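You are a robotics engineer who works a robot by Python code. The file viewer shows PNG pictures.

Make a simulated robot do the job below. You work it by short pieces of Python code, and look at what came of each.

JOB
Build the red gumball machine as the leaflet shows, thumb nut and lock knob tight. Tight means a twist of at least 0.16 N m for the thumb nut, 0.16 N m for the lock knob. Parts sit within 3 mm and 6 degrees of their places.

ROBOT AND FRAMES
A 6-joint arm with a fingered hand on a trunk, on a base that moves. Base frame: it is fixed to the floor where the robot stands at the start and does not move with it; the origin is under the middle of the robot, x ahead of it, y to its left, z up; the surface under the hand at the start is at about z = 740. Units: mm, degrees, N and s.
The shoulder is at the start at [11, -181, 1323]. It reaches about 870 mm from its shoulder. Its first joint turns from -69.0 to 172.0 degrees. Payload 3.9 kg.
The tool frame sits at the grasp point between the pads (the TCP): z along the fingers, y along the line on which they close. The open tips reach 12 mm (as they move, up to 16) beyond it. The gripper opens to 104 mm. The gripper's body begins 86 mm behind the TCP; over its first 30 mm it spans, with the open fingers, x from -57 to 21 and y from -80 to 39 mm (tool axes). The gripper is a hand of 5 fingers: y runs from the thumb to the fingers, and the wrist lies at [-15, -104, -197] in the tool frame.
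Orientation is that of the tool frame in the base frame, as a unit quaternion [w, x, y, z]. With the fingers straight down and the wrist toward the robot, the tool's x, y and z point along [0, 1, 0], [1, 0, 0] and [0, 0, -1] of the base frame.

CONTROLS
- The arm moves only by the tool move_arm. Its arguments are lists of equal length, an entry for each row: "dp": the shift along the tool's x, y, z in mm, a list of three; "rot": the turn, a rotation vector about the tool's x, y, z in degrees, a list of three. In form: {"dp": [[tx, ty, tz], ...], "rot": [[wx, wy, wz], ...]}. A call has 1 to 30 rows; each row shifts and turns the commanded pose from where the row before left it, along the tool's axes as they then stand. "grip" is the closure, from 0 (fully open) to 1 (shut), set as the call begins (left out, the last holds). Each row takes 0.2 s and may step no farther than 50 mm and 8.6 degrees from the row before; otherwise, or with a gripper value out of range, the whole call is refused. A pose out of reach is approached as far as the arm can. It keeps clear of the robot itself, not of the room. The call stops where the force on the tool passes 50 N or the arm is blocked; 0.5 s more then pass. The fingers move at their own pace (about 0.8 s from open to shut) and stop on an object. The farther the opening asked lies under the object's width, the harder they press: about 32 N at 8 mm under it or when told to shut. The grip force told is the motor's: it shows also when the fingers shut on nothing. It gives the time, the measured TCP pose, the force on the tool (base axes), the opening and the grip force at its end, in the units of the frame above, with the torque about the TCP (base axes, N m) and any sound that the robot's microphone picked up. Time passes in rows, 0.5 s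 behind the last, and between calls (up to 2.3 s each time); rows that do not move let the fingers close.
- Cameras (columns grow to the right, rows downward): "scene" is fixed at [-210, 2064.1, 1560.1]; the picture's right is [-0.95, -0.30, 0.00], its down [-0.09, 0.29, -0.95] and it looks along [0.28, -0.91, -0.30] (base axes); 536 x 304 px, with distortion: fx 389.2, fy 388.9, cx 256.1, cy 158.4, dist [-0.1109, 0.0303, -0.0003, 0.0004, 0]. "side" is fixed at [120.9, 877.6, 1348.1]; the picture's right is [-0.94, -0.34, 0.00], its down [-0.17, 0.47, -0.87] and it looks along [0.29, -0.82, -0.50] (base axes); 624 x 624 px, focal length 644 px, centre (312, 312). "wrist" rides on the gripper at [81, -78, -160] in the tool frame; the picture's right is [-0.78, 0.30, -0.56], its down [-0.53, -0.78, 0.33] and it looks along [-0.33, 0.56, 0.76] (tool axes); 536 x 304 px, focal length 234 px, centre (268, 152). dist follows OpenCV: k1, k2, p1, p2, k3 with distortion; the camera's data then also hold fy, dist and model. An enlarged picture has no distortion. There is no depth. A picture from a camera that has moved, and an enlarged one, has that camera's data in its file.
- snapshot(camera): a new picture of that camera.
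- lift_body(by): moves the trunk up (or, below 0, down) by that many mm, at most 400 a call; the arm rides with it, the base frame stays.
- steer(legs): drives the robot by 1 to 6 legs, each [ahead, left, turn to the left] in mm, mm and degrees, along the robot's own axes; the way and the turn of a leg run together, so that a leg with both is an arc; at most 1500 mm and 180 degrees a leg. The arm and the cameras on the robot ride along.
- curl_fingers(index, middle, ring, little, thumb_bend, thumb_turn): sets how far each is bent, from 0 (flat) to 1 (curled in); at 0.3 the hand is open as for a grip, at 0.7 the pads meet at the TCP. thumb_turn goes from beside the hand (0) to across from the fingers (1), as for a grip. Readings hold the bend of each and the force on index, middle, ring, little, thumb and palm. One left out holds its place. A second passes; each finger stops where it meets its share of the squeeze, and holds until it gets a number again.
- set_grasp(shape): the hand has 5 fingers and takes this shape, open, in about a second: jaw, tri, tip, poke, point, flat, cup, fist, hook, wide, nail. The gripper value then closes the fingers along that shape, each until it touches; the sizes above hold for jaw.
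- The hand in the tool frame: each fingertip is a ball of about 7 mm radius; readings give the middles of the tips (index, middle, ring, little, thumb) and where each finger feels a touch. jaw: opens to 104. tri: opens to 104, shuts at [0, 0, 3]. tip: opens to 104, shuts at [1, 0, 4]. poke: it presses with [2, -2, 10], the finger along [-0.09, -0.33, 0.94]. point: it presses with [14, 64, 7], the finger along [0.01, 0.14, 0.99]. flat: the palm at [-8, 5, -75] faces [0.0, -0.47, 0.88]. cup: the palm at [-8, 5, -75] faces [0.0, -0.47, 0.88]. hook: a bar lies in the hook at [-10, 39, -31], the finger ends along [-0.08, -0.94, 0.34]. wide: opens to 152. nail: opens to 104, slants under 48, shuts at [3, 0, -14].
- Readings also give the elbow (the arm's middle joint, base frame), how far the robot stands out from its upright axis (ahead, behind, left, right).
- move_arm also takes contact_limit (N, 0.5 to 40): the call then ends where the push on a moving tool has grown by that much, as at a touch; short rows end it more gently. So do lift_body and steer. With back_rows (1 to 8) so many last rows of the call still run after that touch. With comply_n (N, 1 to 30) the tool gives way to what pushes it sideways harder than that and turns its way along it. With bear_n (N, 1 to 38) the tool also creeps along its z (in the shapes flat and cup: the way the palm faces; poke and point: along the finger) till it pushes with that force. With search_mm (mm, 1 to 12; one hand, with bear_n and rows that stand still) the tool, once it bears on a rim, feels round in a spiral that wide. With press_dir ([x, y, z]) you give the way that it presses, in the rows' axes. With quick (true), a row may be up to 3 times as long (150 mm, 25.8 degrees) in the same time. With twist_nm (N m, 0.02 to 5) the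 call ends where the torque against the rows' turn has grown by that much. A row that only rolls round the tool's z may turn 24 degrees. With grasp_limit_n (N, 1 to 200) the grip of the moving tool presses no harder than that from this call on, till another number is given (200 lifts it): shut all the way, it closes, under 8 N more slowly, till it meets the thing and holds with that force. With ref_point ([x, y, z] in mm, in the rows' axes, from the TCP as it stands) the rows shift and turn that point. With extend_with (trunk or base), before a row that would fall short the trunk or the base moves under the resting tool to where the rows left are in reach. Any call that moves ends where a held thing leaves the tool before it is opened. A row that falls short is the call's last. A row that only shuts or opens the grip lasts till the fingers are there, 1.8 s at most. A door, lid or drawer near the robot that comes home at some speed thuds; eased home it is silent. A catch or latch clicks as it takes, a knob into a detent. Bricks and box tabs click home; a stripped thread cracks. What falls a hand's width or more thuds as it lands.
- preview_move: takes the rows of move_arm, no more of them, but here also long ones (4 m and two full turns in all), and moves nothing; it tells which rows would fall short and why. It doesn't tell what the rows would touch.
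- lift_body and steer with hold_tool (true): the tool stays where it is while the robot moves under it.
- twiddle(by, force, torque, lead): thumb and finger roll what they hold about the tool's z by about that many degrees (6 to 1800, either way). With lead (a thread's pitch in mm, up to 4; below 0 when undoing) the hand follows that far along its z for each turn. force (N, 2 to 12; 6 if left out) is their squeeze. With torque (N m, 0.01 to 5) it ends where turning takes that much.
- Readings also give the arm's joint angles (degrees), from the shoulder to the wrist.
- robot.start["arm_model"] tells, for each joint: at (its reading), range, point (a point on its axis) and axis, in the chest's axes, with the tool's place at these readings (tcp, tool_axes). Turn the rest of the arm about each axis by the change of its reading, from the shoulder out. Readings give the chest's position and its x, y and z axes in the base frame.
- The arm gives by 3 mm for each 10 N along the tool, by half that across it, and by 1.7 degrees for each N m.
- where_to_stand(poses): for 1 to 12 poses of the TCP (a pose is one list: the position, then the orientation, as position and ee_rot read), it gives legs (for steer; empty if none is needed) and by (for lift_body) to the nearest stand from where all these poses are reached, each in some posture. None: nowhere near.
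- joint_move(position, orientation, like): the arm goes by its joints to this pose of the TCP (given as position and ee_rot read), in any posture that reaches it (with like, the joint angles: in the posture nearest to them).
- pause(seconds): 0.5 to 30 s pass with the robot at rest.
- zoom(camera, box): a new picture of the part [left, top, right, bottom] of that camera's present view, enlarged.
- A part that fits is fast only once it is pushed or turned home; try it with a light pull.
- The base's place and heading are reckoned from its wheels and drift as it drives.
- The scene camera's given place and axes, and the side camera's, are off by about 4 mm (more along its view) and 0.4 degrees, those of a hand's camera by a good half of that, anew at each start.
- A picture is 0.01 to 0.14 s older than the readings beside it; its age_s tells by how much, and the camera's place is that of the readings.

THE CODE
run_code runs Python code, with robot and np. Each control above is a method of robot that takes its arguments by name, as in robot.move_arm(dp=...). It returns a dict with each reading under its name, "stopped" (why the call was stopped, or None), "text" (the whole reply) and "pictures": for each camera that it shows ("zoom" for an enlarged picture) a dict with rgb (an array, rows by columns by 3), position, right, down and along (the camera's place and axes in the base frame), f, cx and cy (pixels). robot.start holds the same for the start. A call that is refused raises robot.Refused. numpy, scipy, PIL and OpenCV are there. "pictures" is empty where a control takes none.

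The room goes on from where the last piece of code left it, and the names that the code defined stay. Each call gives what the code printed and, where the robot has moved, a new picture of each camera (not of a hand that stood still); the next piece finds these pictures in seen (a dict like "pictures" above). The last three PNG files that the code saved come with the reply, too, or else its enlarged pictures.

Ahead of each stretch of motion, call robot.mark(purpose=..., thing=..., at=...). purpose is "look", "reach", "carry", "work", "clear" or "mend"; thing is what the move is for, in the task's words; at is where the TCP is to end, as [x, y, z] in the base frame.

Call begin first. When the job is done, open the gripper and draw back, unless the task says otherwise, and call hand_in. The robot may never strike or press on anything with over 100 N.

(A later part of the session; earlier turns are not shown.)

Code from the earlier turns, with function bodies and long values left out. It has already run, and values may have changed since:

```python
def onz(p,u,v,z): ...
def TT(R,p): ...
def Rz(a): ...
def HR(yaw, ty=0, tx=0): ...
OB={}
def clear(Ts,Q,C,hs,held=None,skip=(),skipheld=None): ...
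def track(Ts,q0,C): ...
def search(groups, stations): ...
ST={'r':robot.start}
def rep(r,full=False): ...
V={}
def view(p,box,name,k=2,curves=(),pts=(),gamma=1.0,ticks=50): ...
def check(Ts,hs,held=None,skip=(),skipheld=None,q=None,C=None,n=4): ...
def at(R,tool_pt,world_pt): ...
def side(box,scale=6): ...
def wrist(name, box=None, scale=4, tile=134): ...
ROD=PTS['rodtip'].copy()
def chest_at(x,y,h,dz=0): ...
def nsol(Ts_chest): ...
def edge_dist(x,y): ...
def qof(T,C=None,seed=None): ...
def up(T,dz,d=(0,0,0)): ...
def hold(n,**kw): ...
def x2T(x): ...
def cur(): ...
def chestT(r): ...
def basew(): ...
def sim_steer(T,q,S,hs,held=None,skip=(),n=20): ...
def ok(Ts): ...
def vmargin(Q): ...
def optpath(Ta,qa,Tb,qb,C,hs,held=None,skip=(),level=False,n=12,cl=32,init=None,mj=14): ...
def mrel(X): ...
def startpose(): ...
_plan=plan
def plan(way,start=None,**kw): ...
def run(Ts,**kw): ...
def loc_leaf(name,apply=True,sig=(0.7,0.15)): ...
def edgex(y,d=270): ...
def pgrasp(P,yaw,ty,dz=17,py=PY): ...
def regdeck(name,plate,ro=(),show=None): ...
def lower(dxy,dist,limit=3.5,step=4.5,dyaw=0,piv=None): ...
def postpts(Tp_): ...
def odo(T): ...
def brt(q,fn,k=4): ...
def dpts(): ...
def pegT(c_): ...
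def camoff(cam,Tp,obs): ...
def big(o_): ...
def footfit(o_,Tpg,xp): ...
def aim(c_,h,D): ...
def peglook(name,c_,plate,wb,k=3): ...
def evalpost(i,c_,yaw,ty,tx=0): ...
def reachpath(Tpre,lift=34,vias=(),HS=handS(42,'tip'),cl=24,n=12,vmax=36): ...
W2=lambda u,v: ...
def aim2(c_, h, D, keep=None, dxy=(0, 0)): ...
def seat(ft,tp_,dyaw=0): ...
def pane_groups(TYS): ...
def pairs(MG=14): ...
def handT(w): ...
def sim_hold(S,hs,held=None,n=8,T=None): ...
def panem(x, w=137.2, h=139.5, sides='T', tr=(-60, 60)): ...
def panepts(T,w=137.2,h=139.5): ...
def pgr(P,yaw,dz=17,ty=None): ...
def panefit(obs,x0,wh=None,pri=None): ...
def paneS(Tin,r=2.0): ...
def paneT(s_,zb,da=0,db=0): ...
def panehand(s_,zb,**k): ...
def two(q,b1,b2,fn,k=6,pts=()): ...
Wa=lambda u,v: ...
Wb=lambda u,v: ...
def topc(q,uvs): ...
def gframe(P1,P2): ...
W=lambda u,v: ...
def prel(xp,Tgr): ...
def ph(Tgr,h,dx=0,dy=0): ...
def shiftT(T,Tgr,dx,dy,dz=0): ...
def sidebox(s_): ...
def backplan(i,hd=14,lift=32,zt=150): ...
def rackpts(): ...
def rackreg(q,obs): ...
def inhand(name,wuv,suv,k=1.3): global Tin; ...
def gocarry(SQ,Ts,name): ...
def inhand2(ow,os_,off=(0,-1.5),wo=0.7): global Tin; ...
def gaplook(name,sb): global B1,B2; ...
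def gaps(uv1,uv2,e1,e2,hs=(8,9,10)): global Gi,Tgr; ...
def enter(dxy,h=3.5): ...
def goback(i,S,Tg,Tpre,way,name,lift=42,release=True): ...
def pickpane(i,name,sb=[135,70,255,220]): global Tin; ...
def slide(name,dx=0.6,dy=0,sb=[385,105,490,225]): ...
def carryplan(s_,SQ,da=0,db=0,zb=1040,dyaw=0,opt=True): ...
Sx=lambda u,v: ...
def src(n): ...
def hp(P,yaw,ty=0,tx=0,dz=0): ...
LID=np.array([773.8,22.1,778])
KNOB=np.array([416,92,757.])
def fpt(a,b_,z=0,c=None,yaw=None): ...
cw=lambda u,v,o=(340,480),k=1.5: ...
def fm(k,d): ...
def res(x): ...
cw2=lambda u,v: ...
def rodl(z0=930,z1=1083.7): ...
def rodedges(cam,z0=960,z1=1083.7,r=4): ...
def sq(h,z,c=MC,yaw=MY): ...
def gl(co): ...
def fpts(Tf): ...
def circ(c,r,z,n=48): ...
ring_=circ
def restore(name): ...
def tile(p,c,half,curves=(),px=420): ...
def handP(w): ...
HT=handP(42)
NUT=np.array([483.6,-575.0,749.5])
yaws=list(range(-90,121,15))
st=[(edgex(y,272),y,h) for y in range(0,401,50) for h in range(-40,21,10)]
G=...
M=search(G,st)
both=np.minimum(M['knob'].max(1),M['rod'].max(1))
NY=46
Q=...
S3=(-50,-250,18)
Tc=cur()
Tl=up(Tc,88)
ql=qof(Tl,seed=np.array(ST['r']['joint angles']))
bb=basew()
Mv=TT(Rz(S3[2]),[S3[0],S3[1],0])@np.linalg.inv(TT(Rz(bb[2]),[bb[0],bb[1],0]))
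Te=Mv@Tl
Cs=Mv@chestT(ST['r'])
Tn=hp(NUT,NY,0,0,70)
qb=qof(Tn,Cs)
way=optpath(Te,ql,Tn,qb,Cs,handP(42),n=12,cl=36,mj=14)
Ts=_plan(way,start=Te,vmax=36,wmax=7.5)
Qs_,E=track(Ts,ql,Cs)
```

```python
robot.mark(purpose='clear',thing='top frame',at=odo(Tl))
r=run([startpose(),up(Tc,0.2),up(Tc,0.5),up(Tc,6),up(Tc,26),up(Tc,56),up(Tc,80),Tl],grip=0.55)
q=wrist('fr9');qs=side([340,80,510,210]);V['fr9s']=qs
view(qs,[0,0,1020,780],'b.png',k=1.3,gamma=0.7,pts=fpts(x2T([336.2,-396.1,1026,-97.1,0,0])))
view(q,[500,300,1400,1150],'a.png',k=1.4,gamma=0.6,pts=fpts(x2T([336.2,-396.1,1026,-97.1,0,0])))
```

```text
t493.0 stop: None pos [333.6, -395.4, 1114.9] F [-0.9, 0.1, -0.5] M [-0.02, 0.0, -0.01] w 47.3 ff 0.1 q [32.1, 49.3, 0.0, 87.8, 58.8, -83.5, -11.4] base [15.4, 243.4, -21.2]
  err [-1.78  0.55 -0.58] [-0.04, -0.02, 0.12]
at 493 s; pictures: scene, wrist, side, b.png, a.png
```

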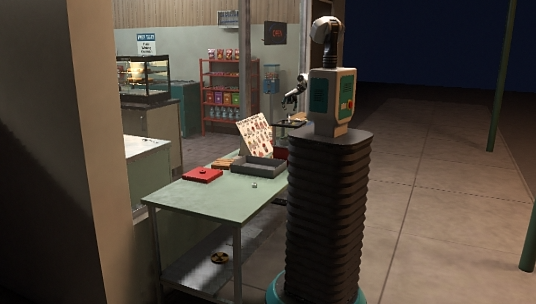

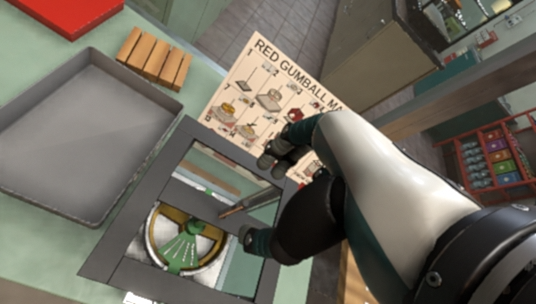

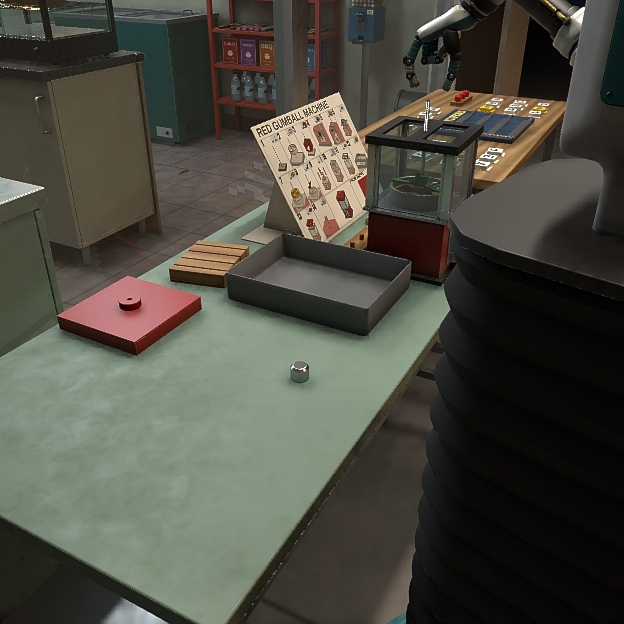

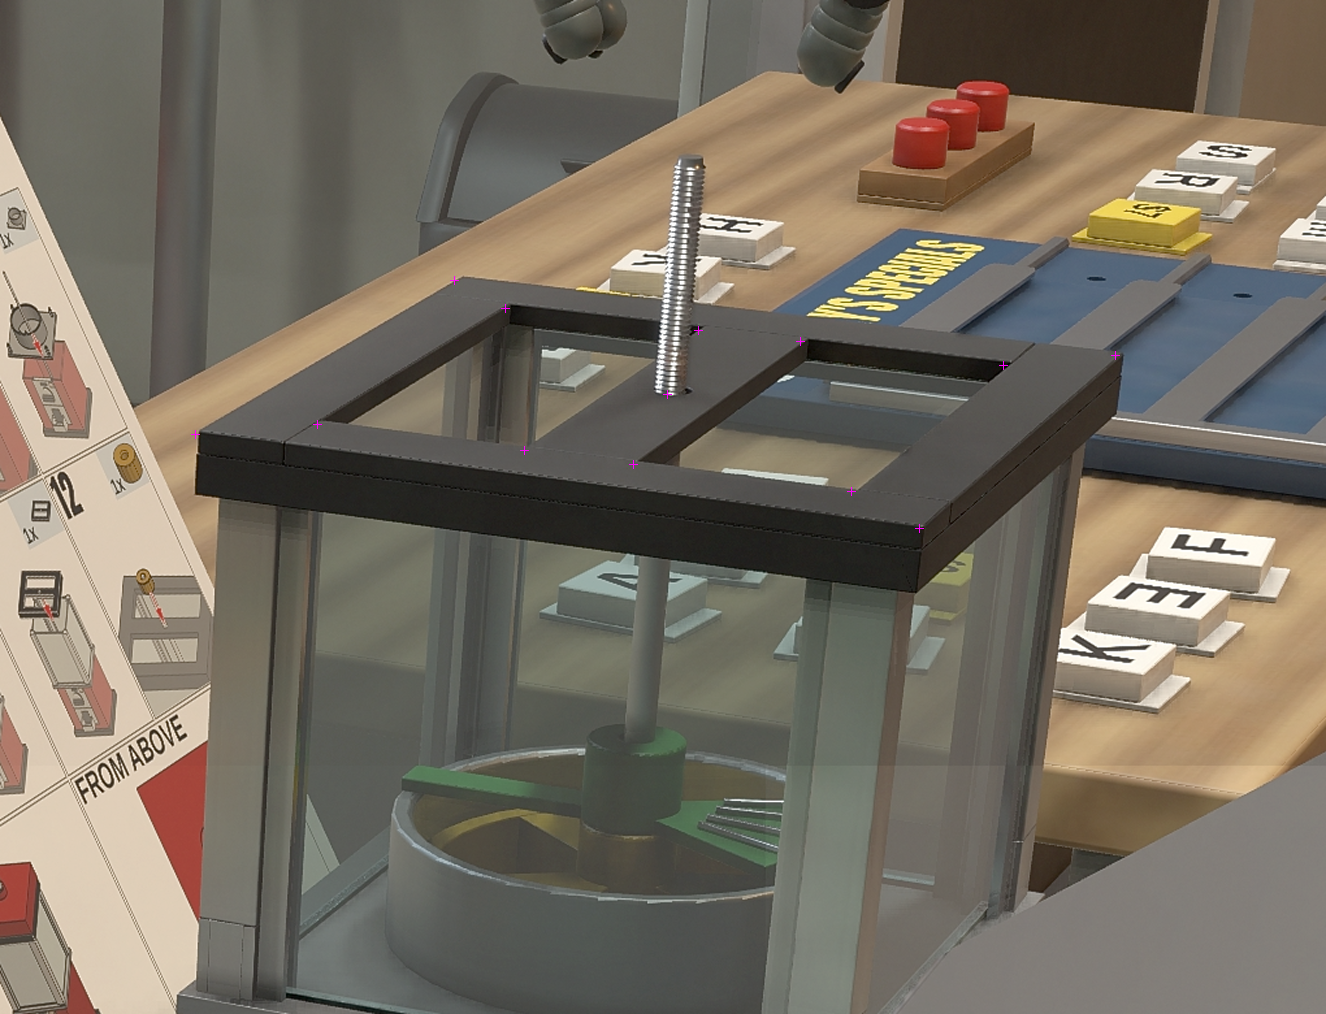

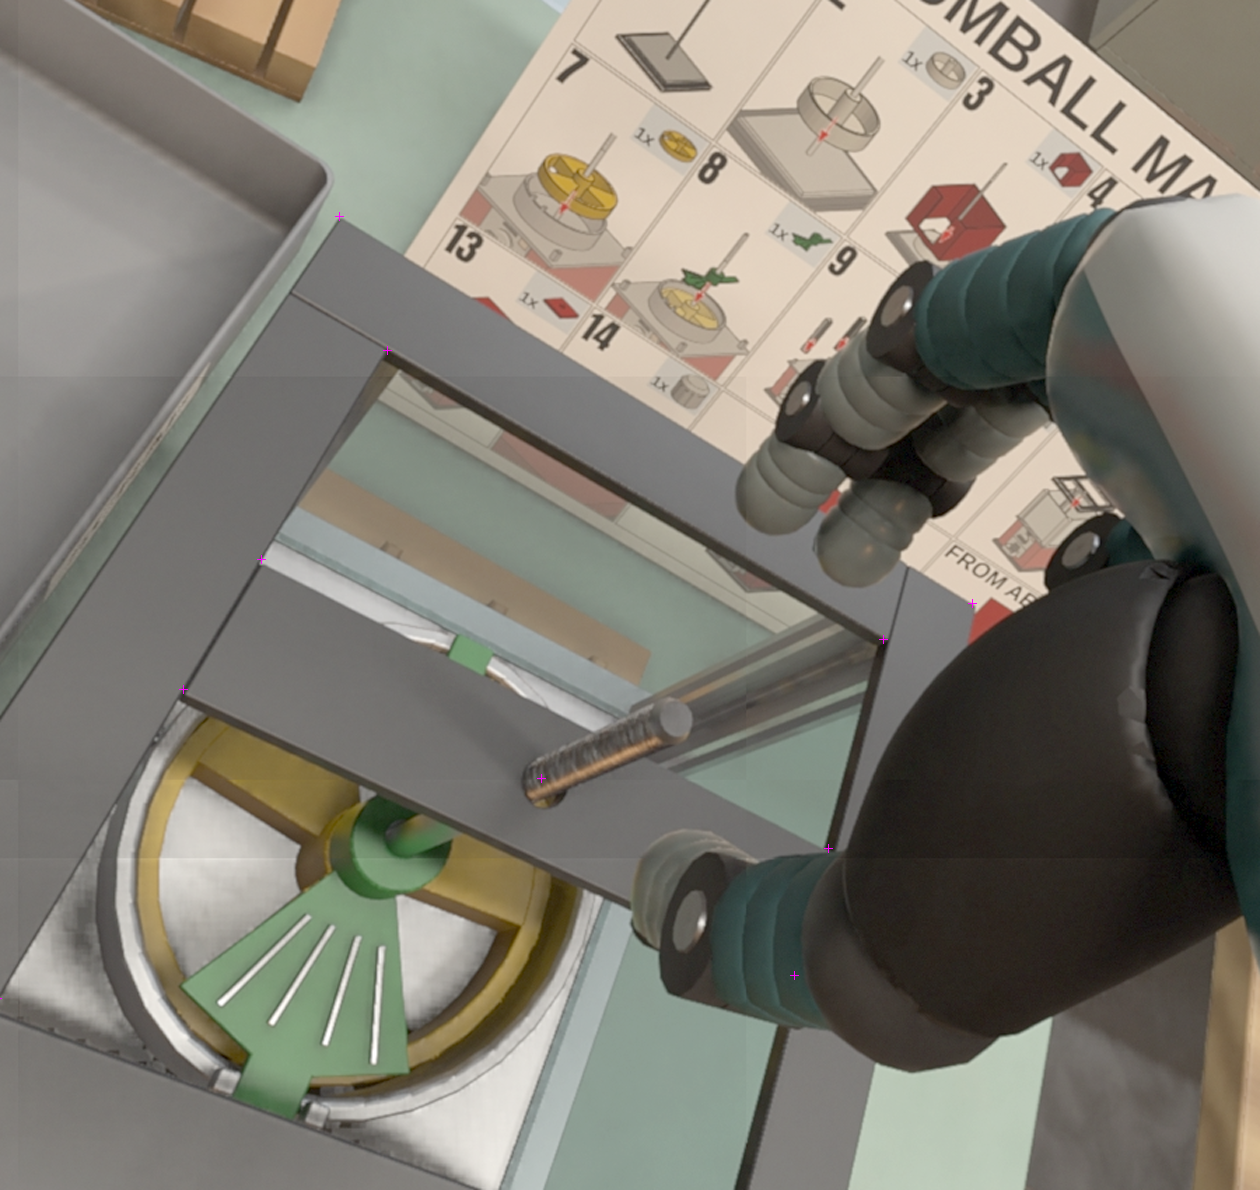

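```python
lg=sim_steer(cur(),ST['r']['joint angles'],S3,handT(47),n=30)
robot.mark(purpose='reach',thing='thumb nut',at=odo(hp(NUT,NY)))
r=rep(robot.steer(legs=[lg]));print(basew(),cur()[:3,3])
if not r['stopped']:
    r=rep(robot.set_grasp(shape='tip'));print(r['fingertips'],r['bend'])
q=wrist('n1');loc_leaf('n1',apply=False);view(q,[0,0,2144,1216],'a.png',k=0.7,gamma=0.7,pts=[NUT,ROD])
```

```text
steer [ -51.5 -502.1   38.8] clear (25.3, 'h:rod', 0.07) edge 274
t497.5 stop: None pos [614.6, -530.9, 1114.8] F [0.0, -0.5, 1.2] M [0.02, 0.0, -0.02] w 47.3 ff 0.1 q [32.2, 49.1, 0.0, 87.6, 58.7, -83.5, -11.5] base [-41.6, -256.3, 19.6]
[ -41.17 -258.87   19.95] [ 617.04 -530.18 1114.61]
t498.4 stop: None pos [614.5, -530.7, 1115.0] F [0.5, -0.3, -0.1] M [0.03, 0.02, -0.02] w 103.5 ff 0.0 q [32.2, 49.1, 0.0, 87.6, 58.7, -83.5, -11.5] base [-41.6, -256.3, 19.6]
[[0.7, 57.8, 2.8], [-9.3, -2.7, -42.3], [-25.0, -6.8, -55.3], [-37.6, -8.1, -61.5], [-0.3, -58.9, 2.6]] [0.31, 0.9, 0.95, 0.96, 0.3, 0.97]
leaf n 1924 x [-2.38, -3.1, 0.19, -0.67, -0.11, -0.1] med 0.27
at 498 s; pictures: scene, wrist, side, a.png
```

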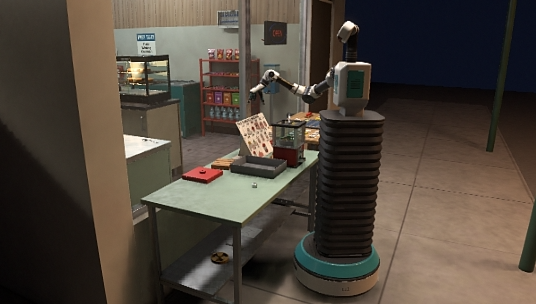

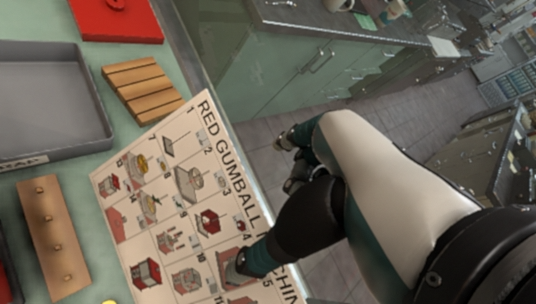

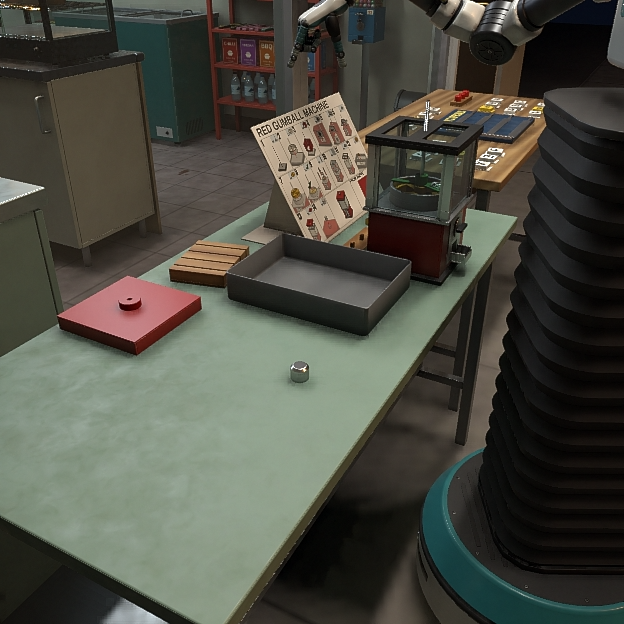

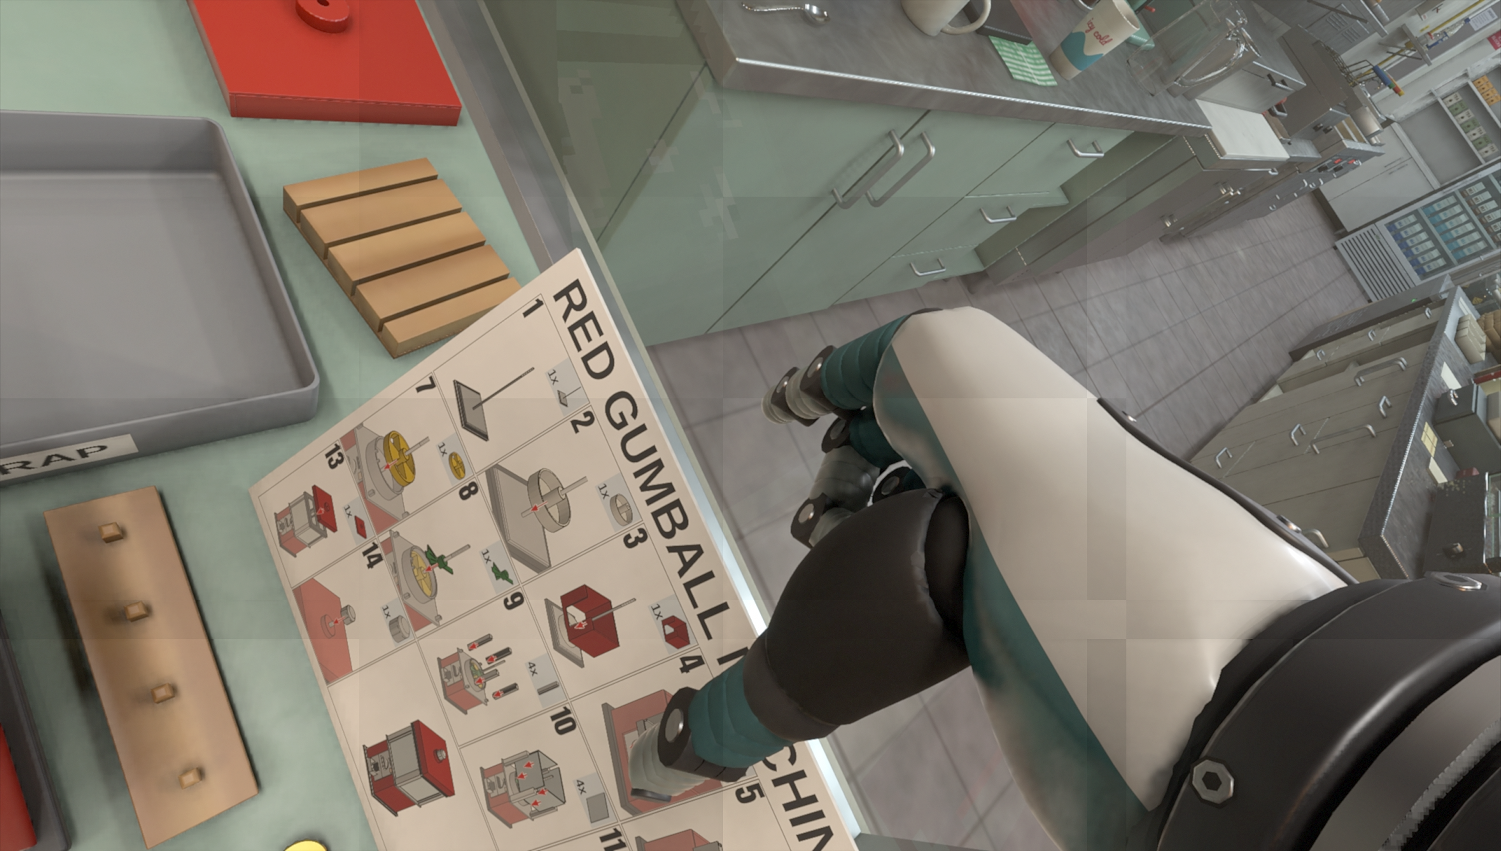

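```python
loc_leaf('n1',apply=True)
Tc=cur();C=chestT(ST['r']);qa=np.array(ST['r']['joint angles'])
Tn=hp(NUT,NY,0,0,50);Tn2=up(Tn,25);qb=qof(Tn2)
way=optpath(Tc,qa,Tn2,qb,C,handP(44),n=12,cl=40,mj=14)
Ts=plan(way+[Tn],vmax=38,wmax=7.5);Q=check(Ts,handP(44),n=6);print(vmargin(Q).round())
if ok(Ts):
    r=run(Ts,grip=0.59);print(r['fingertips'],r['bend'])
    q=wrist('n2');loc_leaf('n2',apply=False)
    view(q,[600,450,1400,1150],'a.png',k=1.6,gamma=0.7,curves=[ring_(NUT,14,752),ring_(NUT,5.5,752)])
```

```text
leaf n 1924 x [-2.38, -3.1, 0.19, -0.67, -0.11, -0.1] med 0.27
rows 11 ikerr 0.0 margin 32 maxstep 6 min|q6| 51 qend [ -1.  44.  75.  73. -51. -50.] [(38.1, 'h:leaflet', 11), (49.8, 'h:topframe', 8), (50.5, 'h:holder', 11), (52.5, 'h:table', 11), (55.7, 'h:pBR', 8), (60.8, 'h:gR', 8)]
[32. 34. 38. 43. 47. 51. 54. 57. 59. 62. 64. 64.]
t501.7 stop: None pos [485.2, -574.5, 803.6] F [-0.4, 0.4, 0.2] M [0.0, 0.0, 0.0] w 42.5 ff 0.1 q [-1.5, 44.0, 0.0, 75.9, 72.6, -50.4, -49.2] base [-41.6, -256.3, 19.6]
  err [ 1.68 -0.33  1.43] [-0.12, -0.25, -0.04]
[[-0.1, 27.7, 3.1], [-9.8, -3.8, -47.5], [-25.0, -6.8, -55.3], [-35.9, -7.7, -61.0], [0.1, -29.2, 3.0]] [0.53, 0.93, 0.95, 0.96, 0.55, 1.0]
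leaf n 1070 x [-0.5, 0.28, -0.62, 0.08, -0.01, -0.2] med 0.38
at 502 s; pictures: scene, wrist, side, a.png
```

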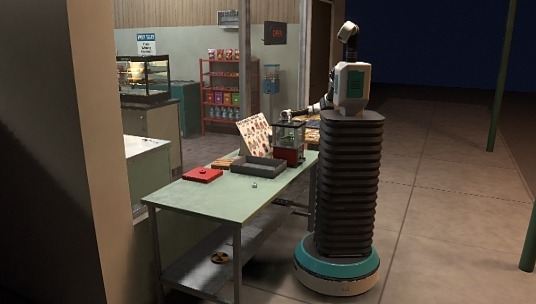

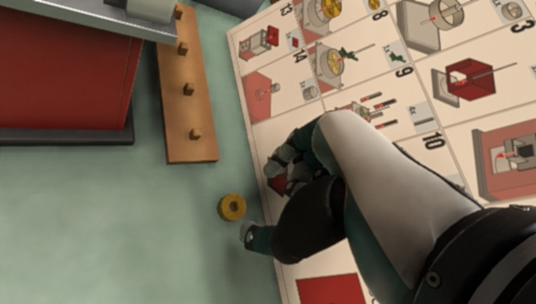

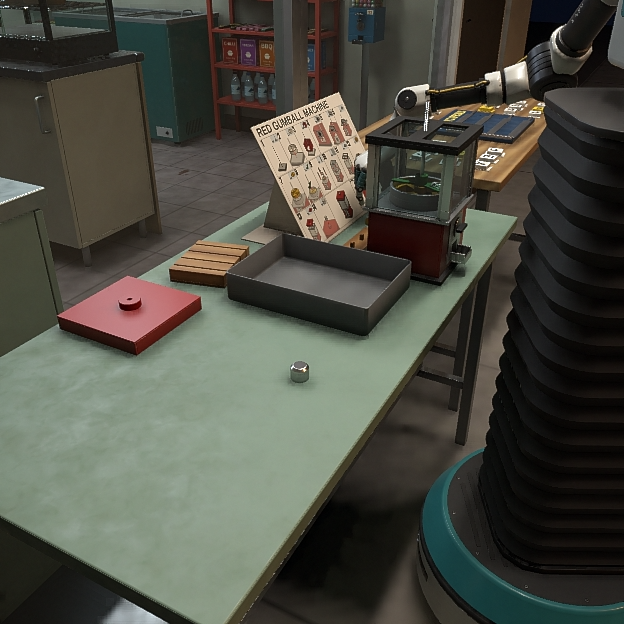

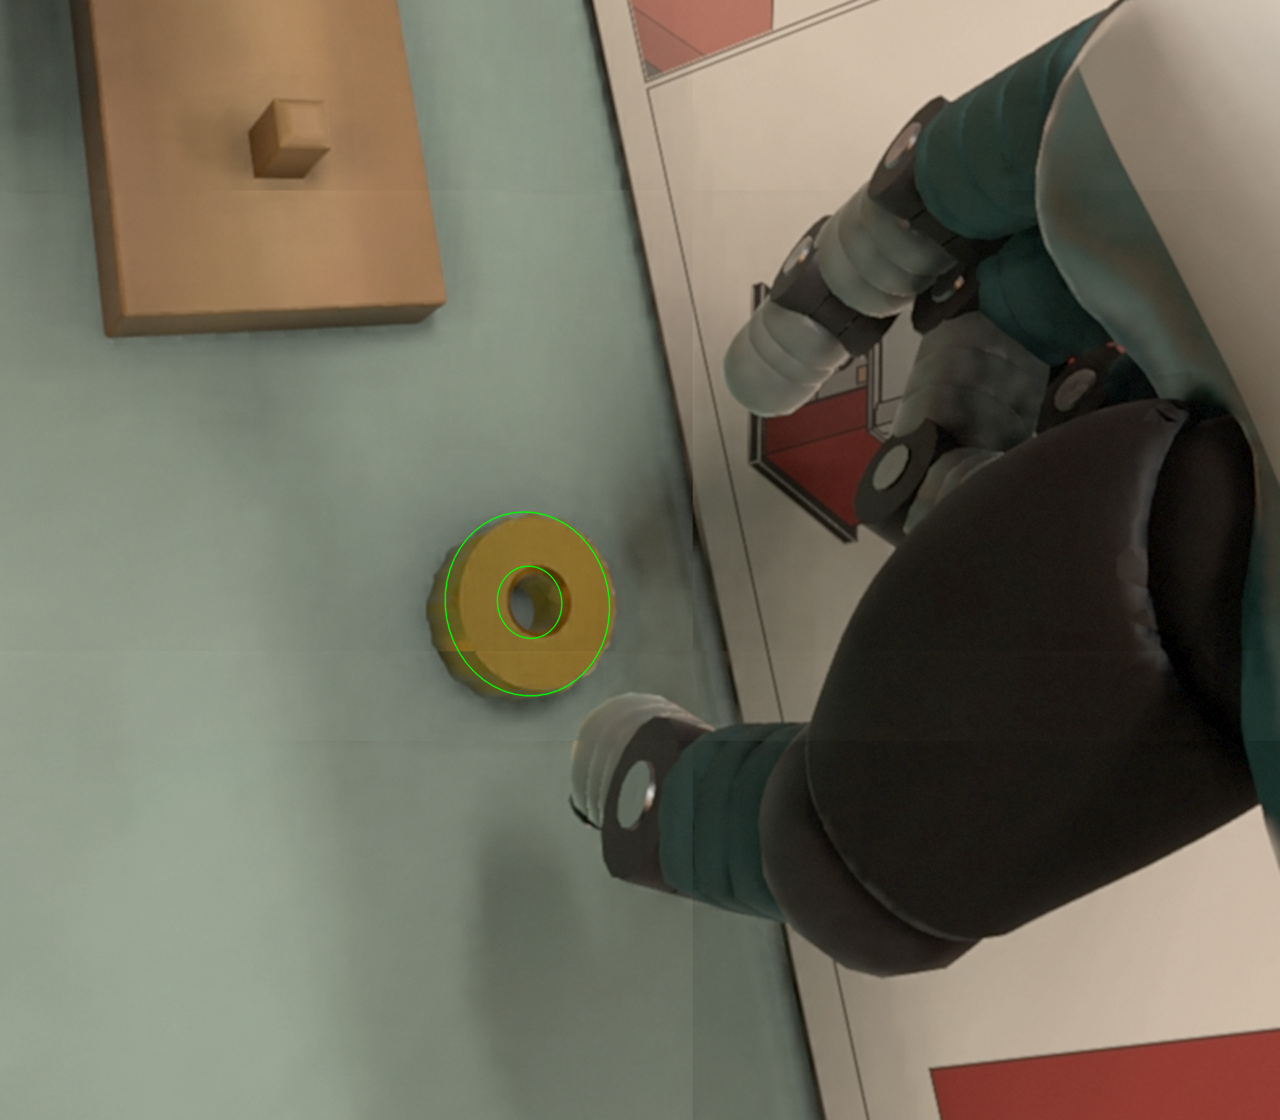

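```python
pN=onz(q,600+539/1.6,450+601/1.6,752.3);print(pN)
Tg=at(HR(NY,0,0),[0,-0.7,3],[pN[0],pN[1],749.6])
Ts=plan([up(Tg,25),up(Tg,7)],vmax=24);check(Ts,handP(43))
r=run(Ts)
q=wrist('n3');view(q,[800,550,1300,1050],'a.png',k=2.4,gamma=0.7,curves=[ring_(pN,13.5,752.3),ring_(pN,5.5,752.3),ring_(pN,13.5,742)])
```

```text
[ 484.96 -575.31  752.3 ]
rows 3 ikerr 0.0 margin 61 maxstep 6 min|q6| 51 qend [  5.  39.  63.  73. -51. -60.] [(9.6, 'h:table', 3), (17.9, 'h:leaflet', 3), (28.0, 'h:holder', 3), (62.8, 'a:topframe', 0)]
t502.8 stop: None pos [486.6, -573.9, 760.2] F [0.2, 0.1, 0.1] M [-0.01, -0.04, 0.03] w 42.5 ff 0.0 q [4.8, 38.7, 0.0, 63.1, 73.3, -50.2, -59.9] base [-41.6, -256.3, 19.6]
  err [ 0.34  0.07 -0.1 ] [0.19, -0.15, -0.06]
at 503 s; pictures: scene, wrist, side, a.png
```

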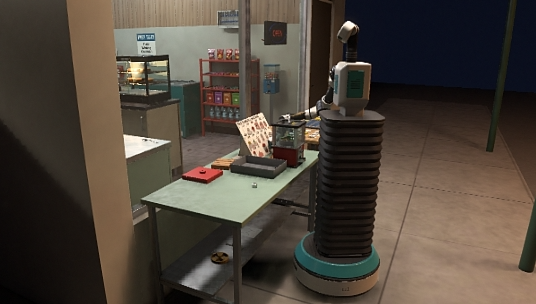

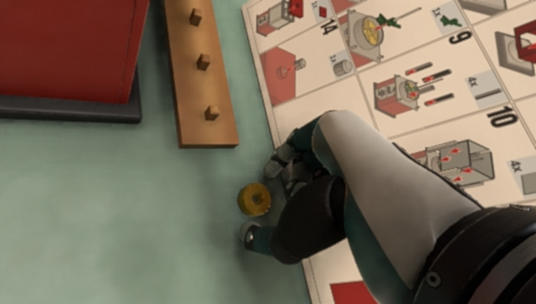

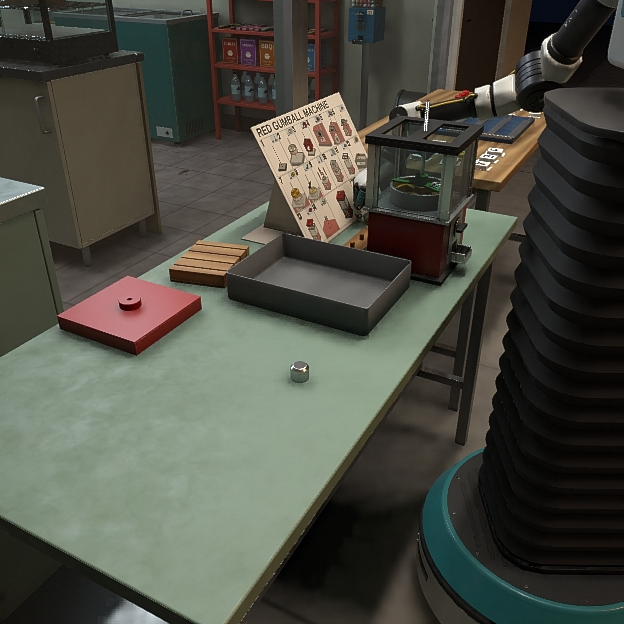

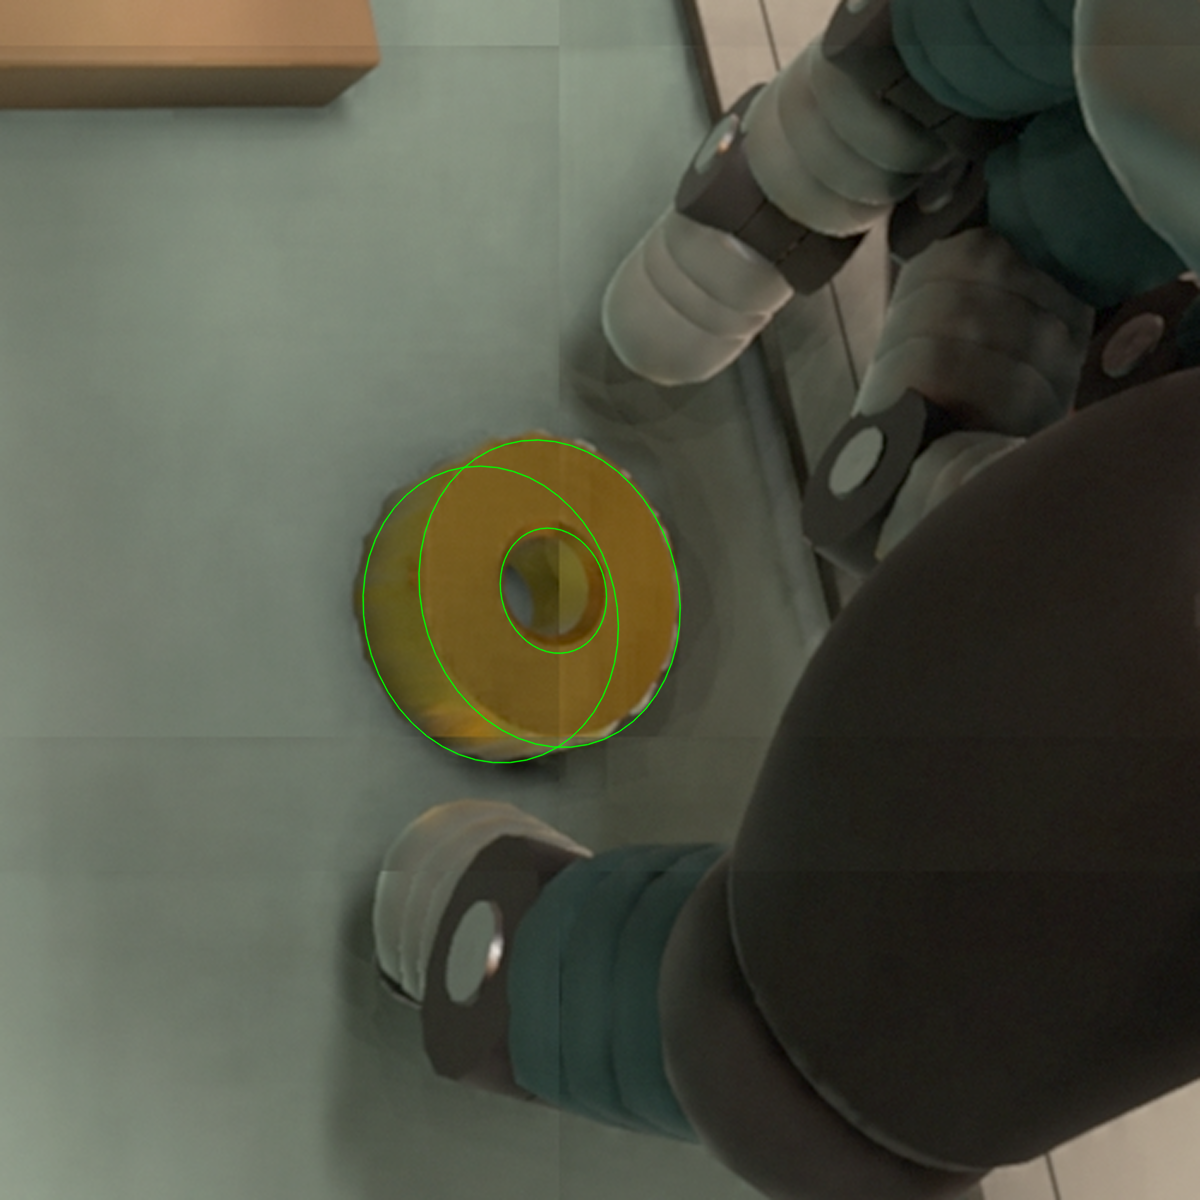

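```python
pN3=onz(q,800+553/2.4,550+584/2.4,752.3);print(pN3)
Tg=at(HR(NY,0,0),[0,-0.7,3],[pN3[0],pN3[1],749.2])
r=run([startpose(),up(Tg,3.5),up(Tg,1.2),Tg],contact_limit=2.5)
print(r['finger forces'],r['touch'],cur()[:3,3])
```

```text
[ 485.05 -574.78  752.3 ]
t503.9 stop: None pos [486.2, -573.9, 751.9] F [-0.3, -0.6, 1.4] M [0.03, -0.01, -0.02] w 42.5 ff 0.0 q [6.3, 37.7, 0.0, 60.5, 72.8, -50.5, -61.5] base [-41.6, -256.3, 19.6]
  err [ 0.15 -0.46 -0.36] [-0.06, 0.41, -0.07]
[1.7, 0.0, 0.1, 0.0, 0.0, 0.1] [[2.6, 30.5, 11.9], None, None, None, None] [ 485.69 -574.74  751.84]
at 504 s; pictures: scene, wrist, side
```

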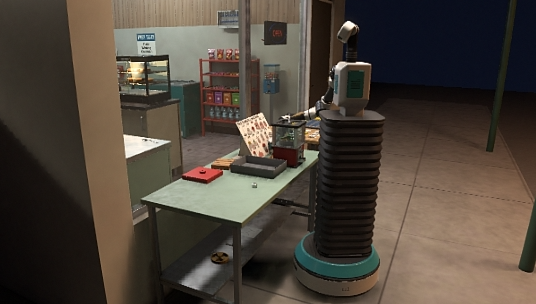

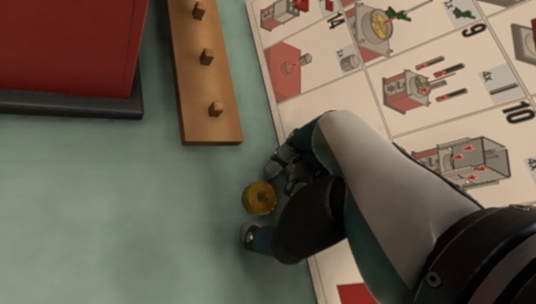

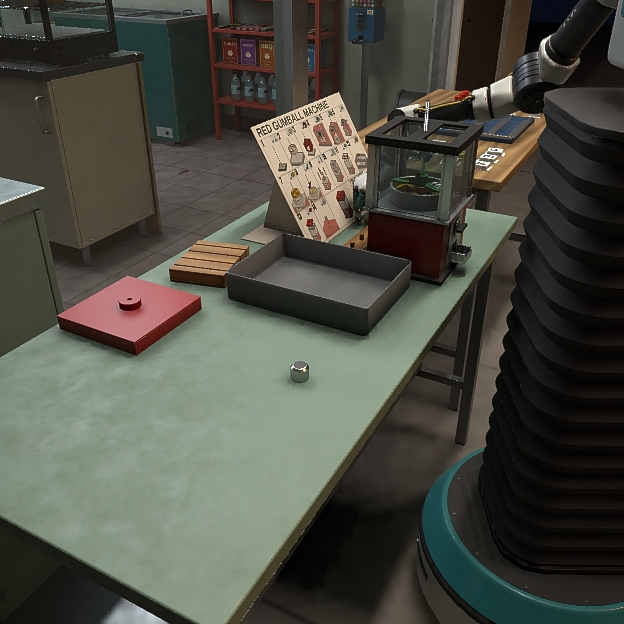

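```python
r=hold(3,grip=1,grasp_limit_n=10);print(r['fingertips'],r['touch'],r['finger forces'])
q=wrist('n4');view(q,[850,600,1250,1000],'a.png',k=3,gamma=0.7,curves=[ring_(pN3,13.5,752.3),ring_(pN3,5.5,752.3),ring_(pN3,13.5,742)])
```

```text
t505.9 stop: None pos [485.7, -573.6, 754.0] F [0.6, 0.4, 3.5] M [0.08, -0.03, -0.03] w 16.7 ff 9.9 q [6.3, 37.8, 0.0, 60.7, 73.0, -50.5, -61.4] base [-41.6, -256.3, 19.6]
[[0.5, 15.2, 5.0], [-9.2, -3.0, -54.7], [-25.6, -6.4, -61.8], [-36.1, -8.2, -67.2], [-0.4, -19.5, 3.6]] [[1.3, 13.1, 6.9], None, None, None, [-0.1, -14.9, 3.2]] [14.5, 0.0, 0.1, 0.1, 10.9, 0.0]
at 506 s; pictures: scene, wrist, side, a.png
```

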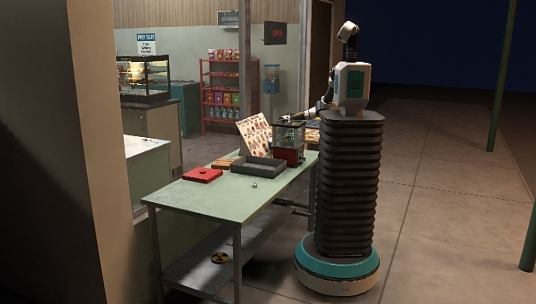

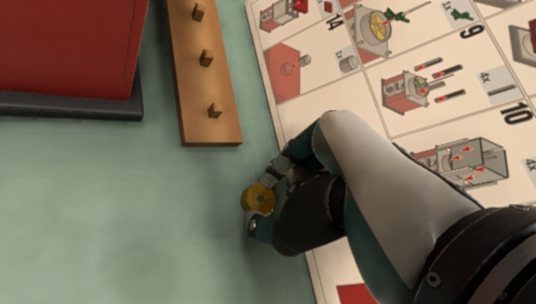

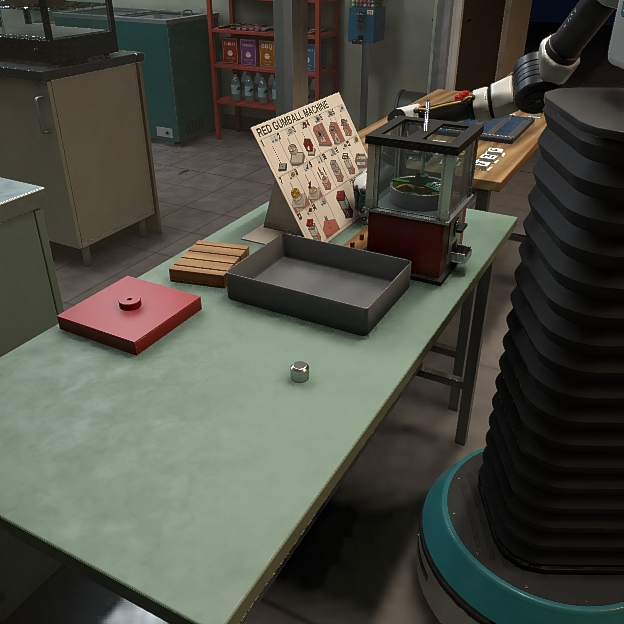

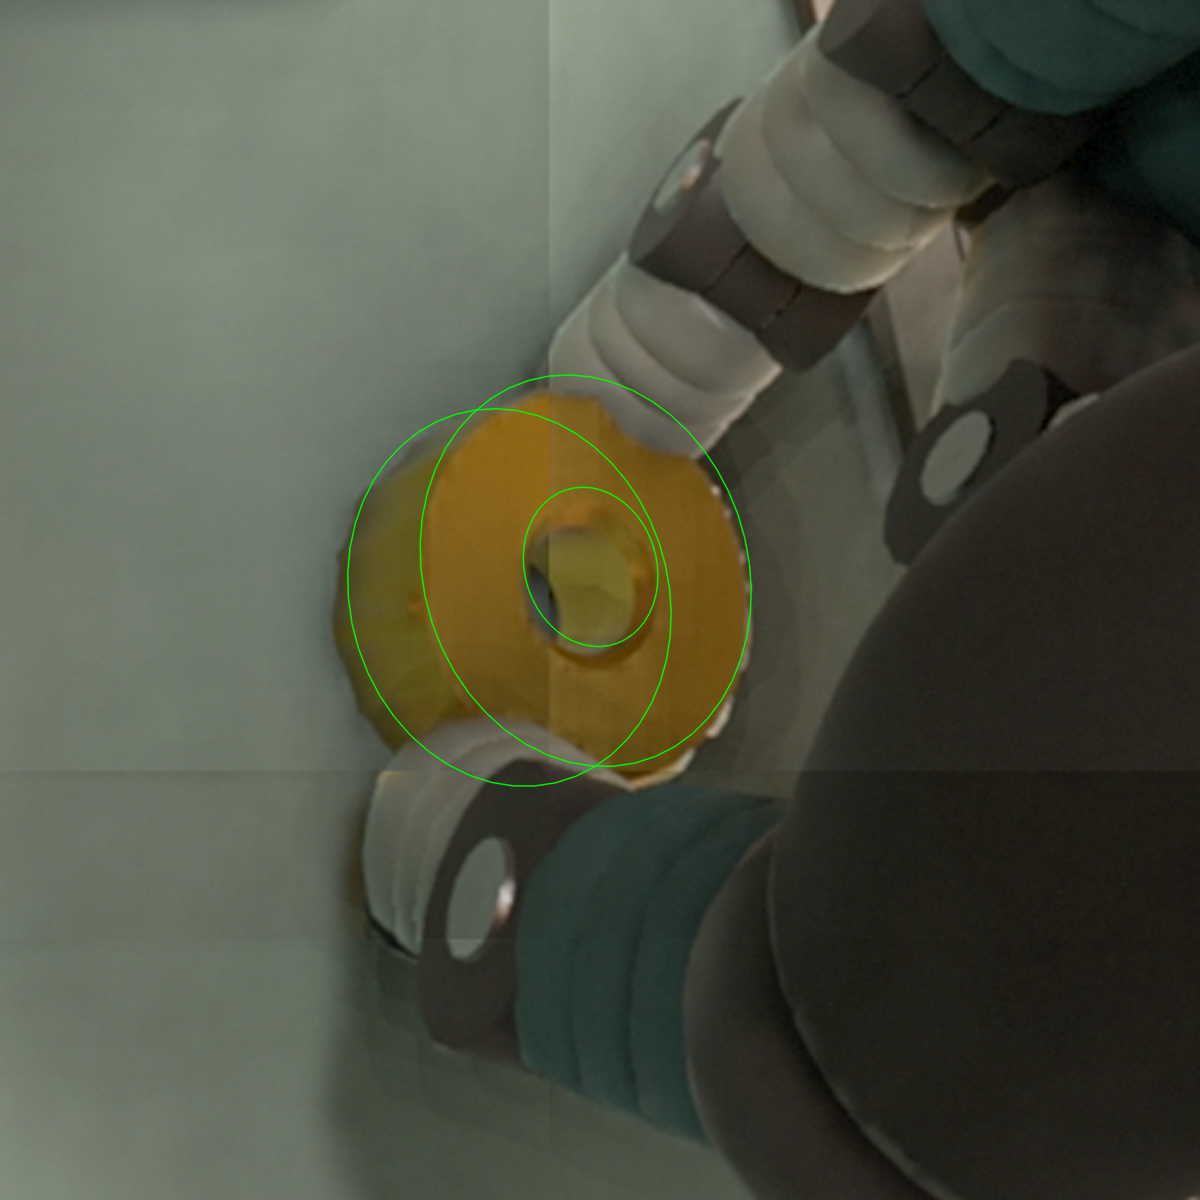

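```python
Tc=cur()
robot.mark(purpose='carry',thing='thumb nut',at=odo(TT(np.eye(3),[ROD[0],ROD[1],1095])))
r=run([Tc,up(Tc,5),up(Tc,14),up(Tc,28),up(Tc,40)]);print(r['fingertips'],r['touch'],r['finger forces'])
q=wrist('n5')
TinN=np.linalg.inv(V['n4']['T'])@TT(np.eye(3),onz(V['n4'],850+592/3,600+584/3,752.3));print(TinN)
def nutc(Tn): return [(Tn@np.c_[ring_([0,0],r_,z_),np.ones(49)].T).T[:,:3] for r_,z_ in [(13.2,0),(5.5,0),(13.2,-11)]]
view(q,[850,600,1250,1000],'a.png',k=3,gamma=0.7,curves=nutc(cur()@TinN))
```

```text
t507.1 stop: None pos [487.0, -573.3, 792.0] F [-0.3, 0.7, -0.5] M [0.03, 0.01, -0.01] w 16.7 ff 9.8 q [0.9, 42.1, 0.0, 72.2, 72.0, -51.4, -51.6] base [-41.6, -256.3, 19.6]
  err [ 1.1   0.07 -1.88] [-0.21, 0.12, -0.09]
[[1.0, 15.6, 4.8], [-8.1, -2.0, -59.2], [-25.2, -4.3, -66.2], [-37.2, -5.6, -70.1], [-0.4, -19.5, 3.6]] [[1.4, 11.0, 5.1], None, None, None, [-0.4, -14.9, 2.8]] [10.6, 0.0, 0.0, 0.1, 10.6, 0.0]
[[-0.72  0.69  0.   -0.45]
 [ 0.69  0.72 -0.   -1.61]
 [-0.    0.   -1.    1.33]
 [ 0.    0.    0.    1.  ]]
at 507 s; pictures: scene, wrist, side, a.png
```

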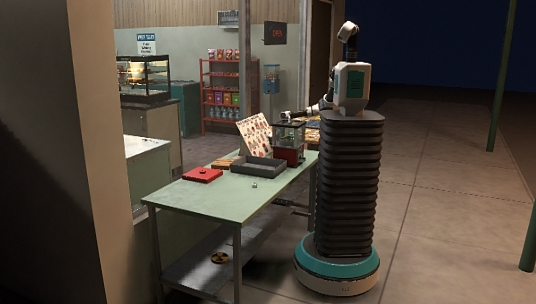

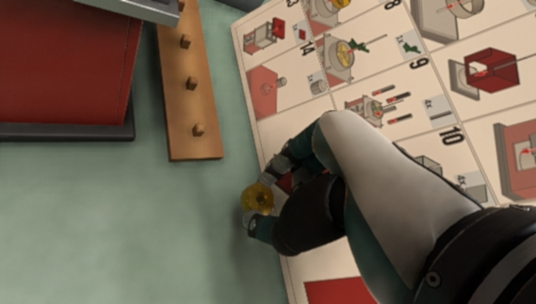

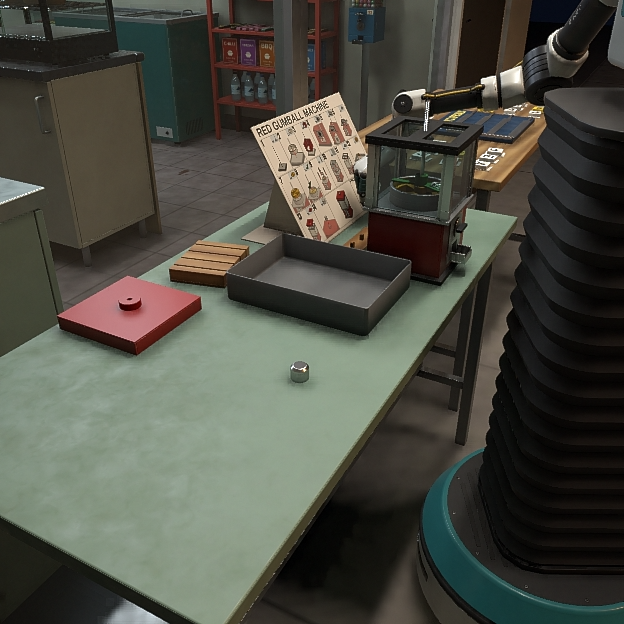

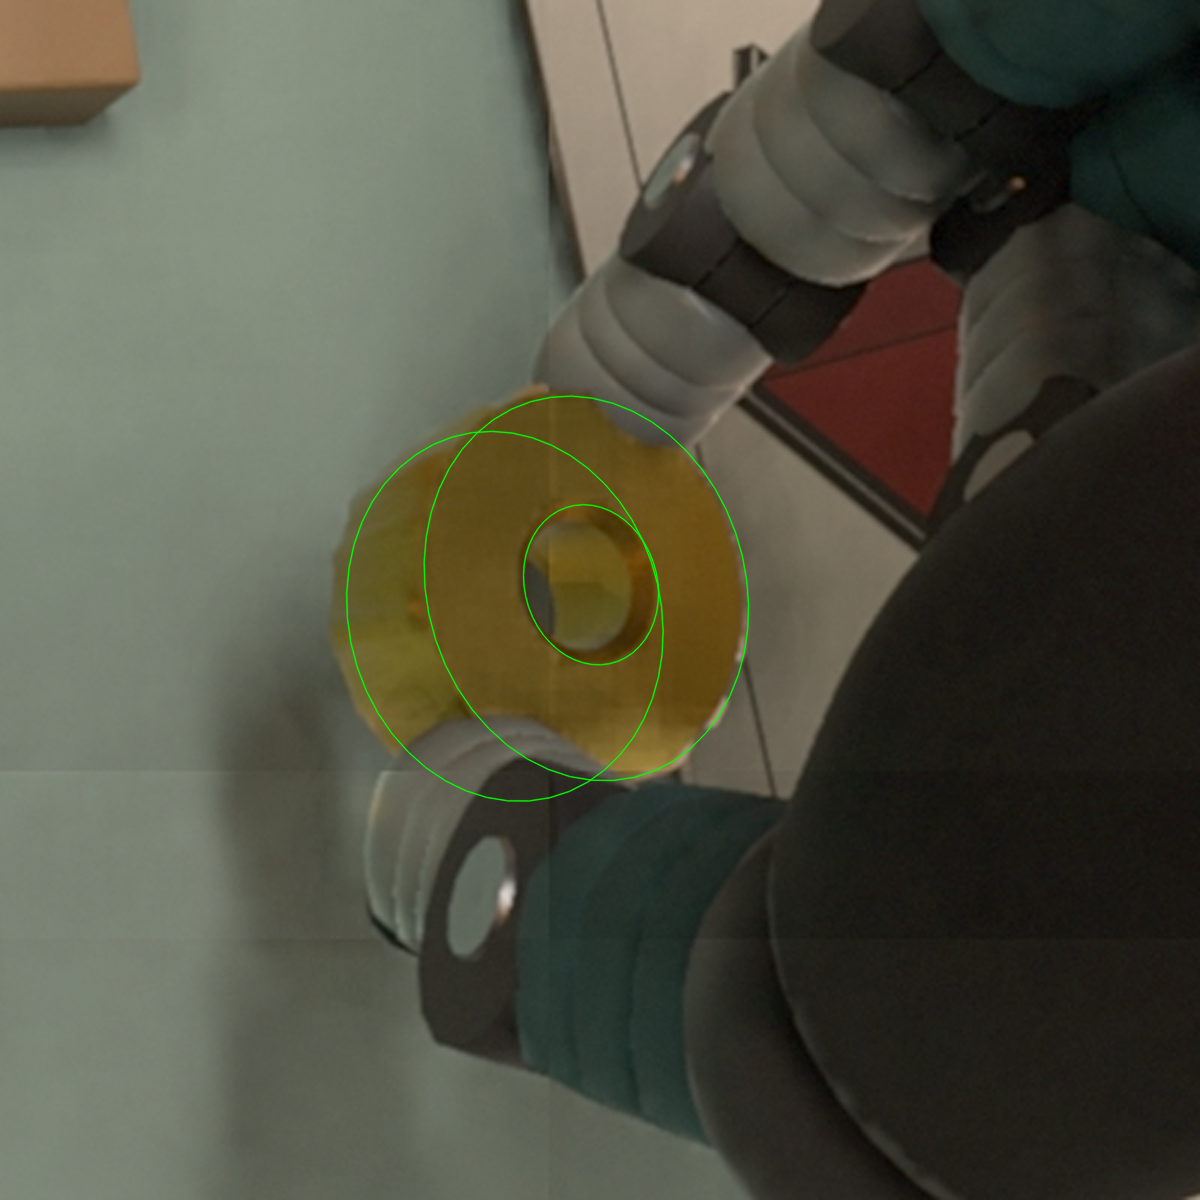

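```python
for S in [(15,200,-20),(15,200,-15),(8,150,-15),(8,150,-20),(1,100,-10),(-20,150,-12),(-20,200,-15)]:
    M=search({'a':[[hp([*ROD[:2],1031],yw,4,0,d) for d in (0,40,80)] for yw in range(-45,46,15)]},[S])['a'][0]
    Cs=chest_at(*S);print(S,M.round().tolist(),qof(hp([*ROD[:2],1031],15,4),Cs).round(),qof(hp([*ROD[:2],1110],15,0),Cs).round())
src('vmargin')
```

```text
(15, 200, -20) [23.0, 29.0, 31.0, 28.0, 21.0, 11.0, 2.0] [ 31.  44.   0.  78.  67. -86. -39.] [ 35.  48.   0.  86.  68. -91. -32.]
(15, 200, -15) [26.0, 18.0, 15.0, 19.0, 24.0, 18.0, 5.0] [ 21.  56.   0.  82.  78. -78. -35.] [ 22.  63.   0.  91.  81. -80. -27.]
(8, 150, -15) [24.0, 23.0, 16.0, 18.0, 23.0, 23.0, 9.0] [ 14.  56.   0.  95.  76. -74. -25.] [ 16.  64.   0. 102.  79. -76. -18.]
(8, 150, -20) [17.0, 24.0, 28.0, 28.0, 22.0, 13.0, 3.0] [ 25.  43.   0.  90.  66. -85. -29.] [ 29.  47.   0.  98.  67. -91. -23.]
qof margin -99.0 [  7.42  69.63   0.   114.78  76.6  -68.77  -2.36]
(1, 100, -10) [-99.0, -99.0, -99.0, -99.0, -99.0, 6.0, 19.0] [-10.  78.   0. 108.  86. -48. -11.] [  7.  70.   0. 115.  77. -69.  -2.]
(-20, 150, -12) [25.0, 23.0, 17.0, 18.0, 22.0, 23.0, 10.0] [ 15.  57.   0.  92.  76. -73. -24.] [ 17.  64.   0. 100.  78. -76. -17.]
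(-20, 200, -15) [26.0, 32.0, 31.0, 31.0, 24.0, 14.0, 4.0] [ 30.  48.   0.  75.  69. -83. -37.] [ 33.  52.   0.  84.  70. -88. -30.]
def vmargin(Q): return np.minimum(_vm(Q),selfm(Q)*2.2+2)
at 507 s; pictures: none, as the robot has not moved
```

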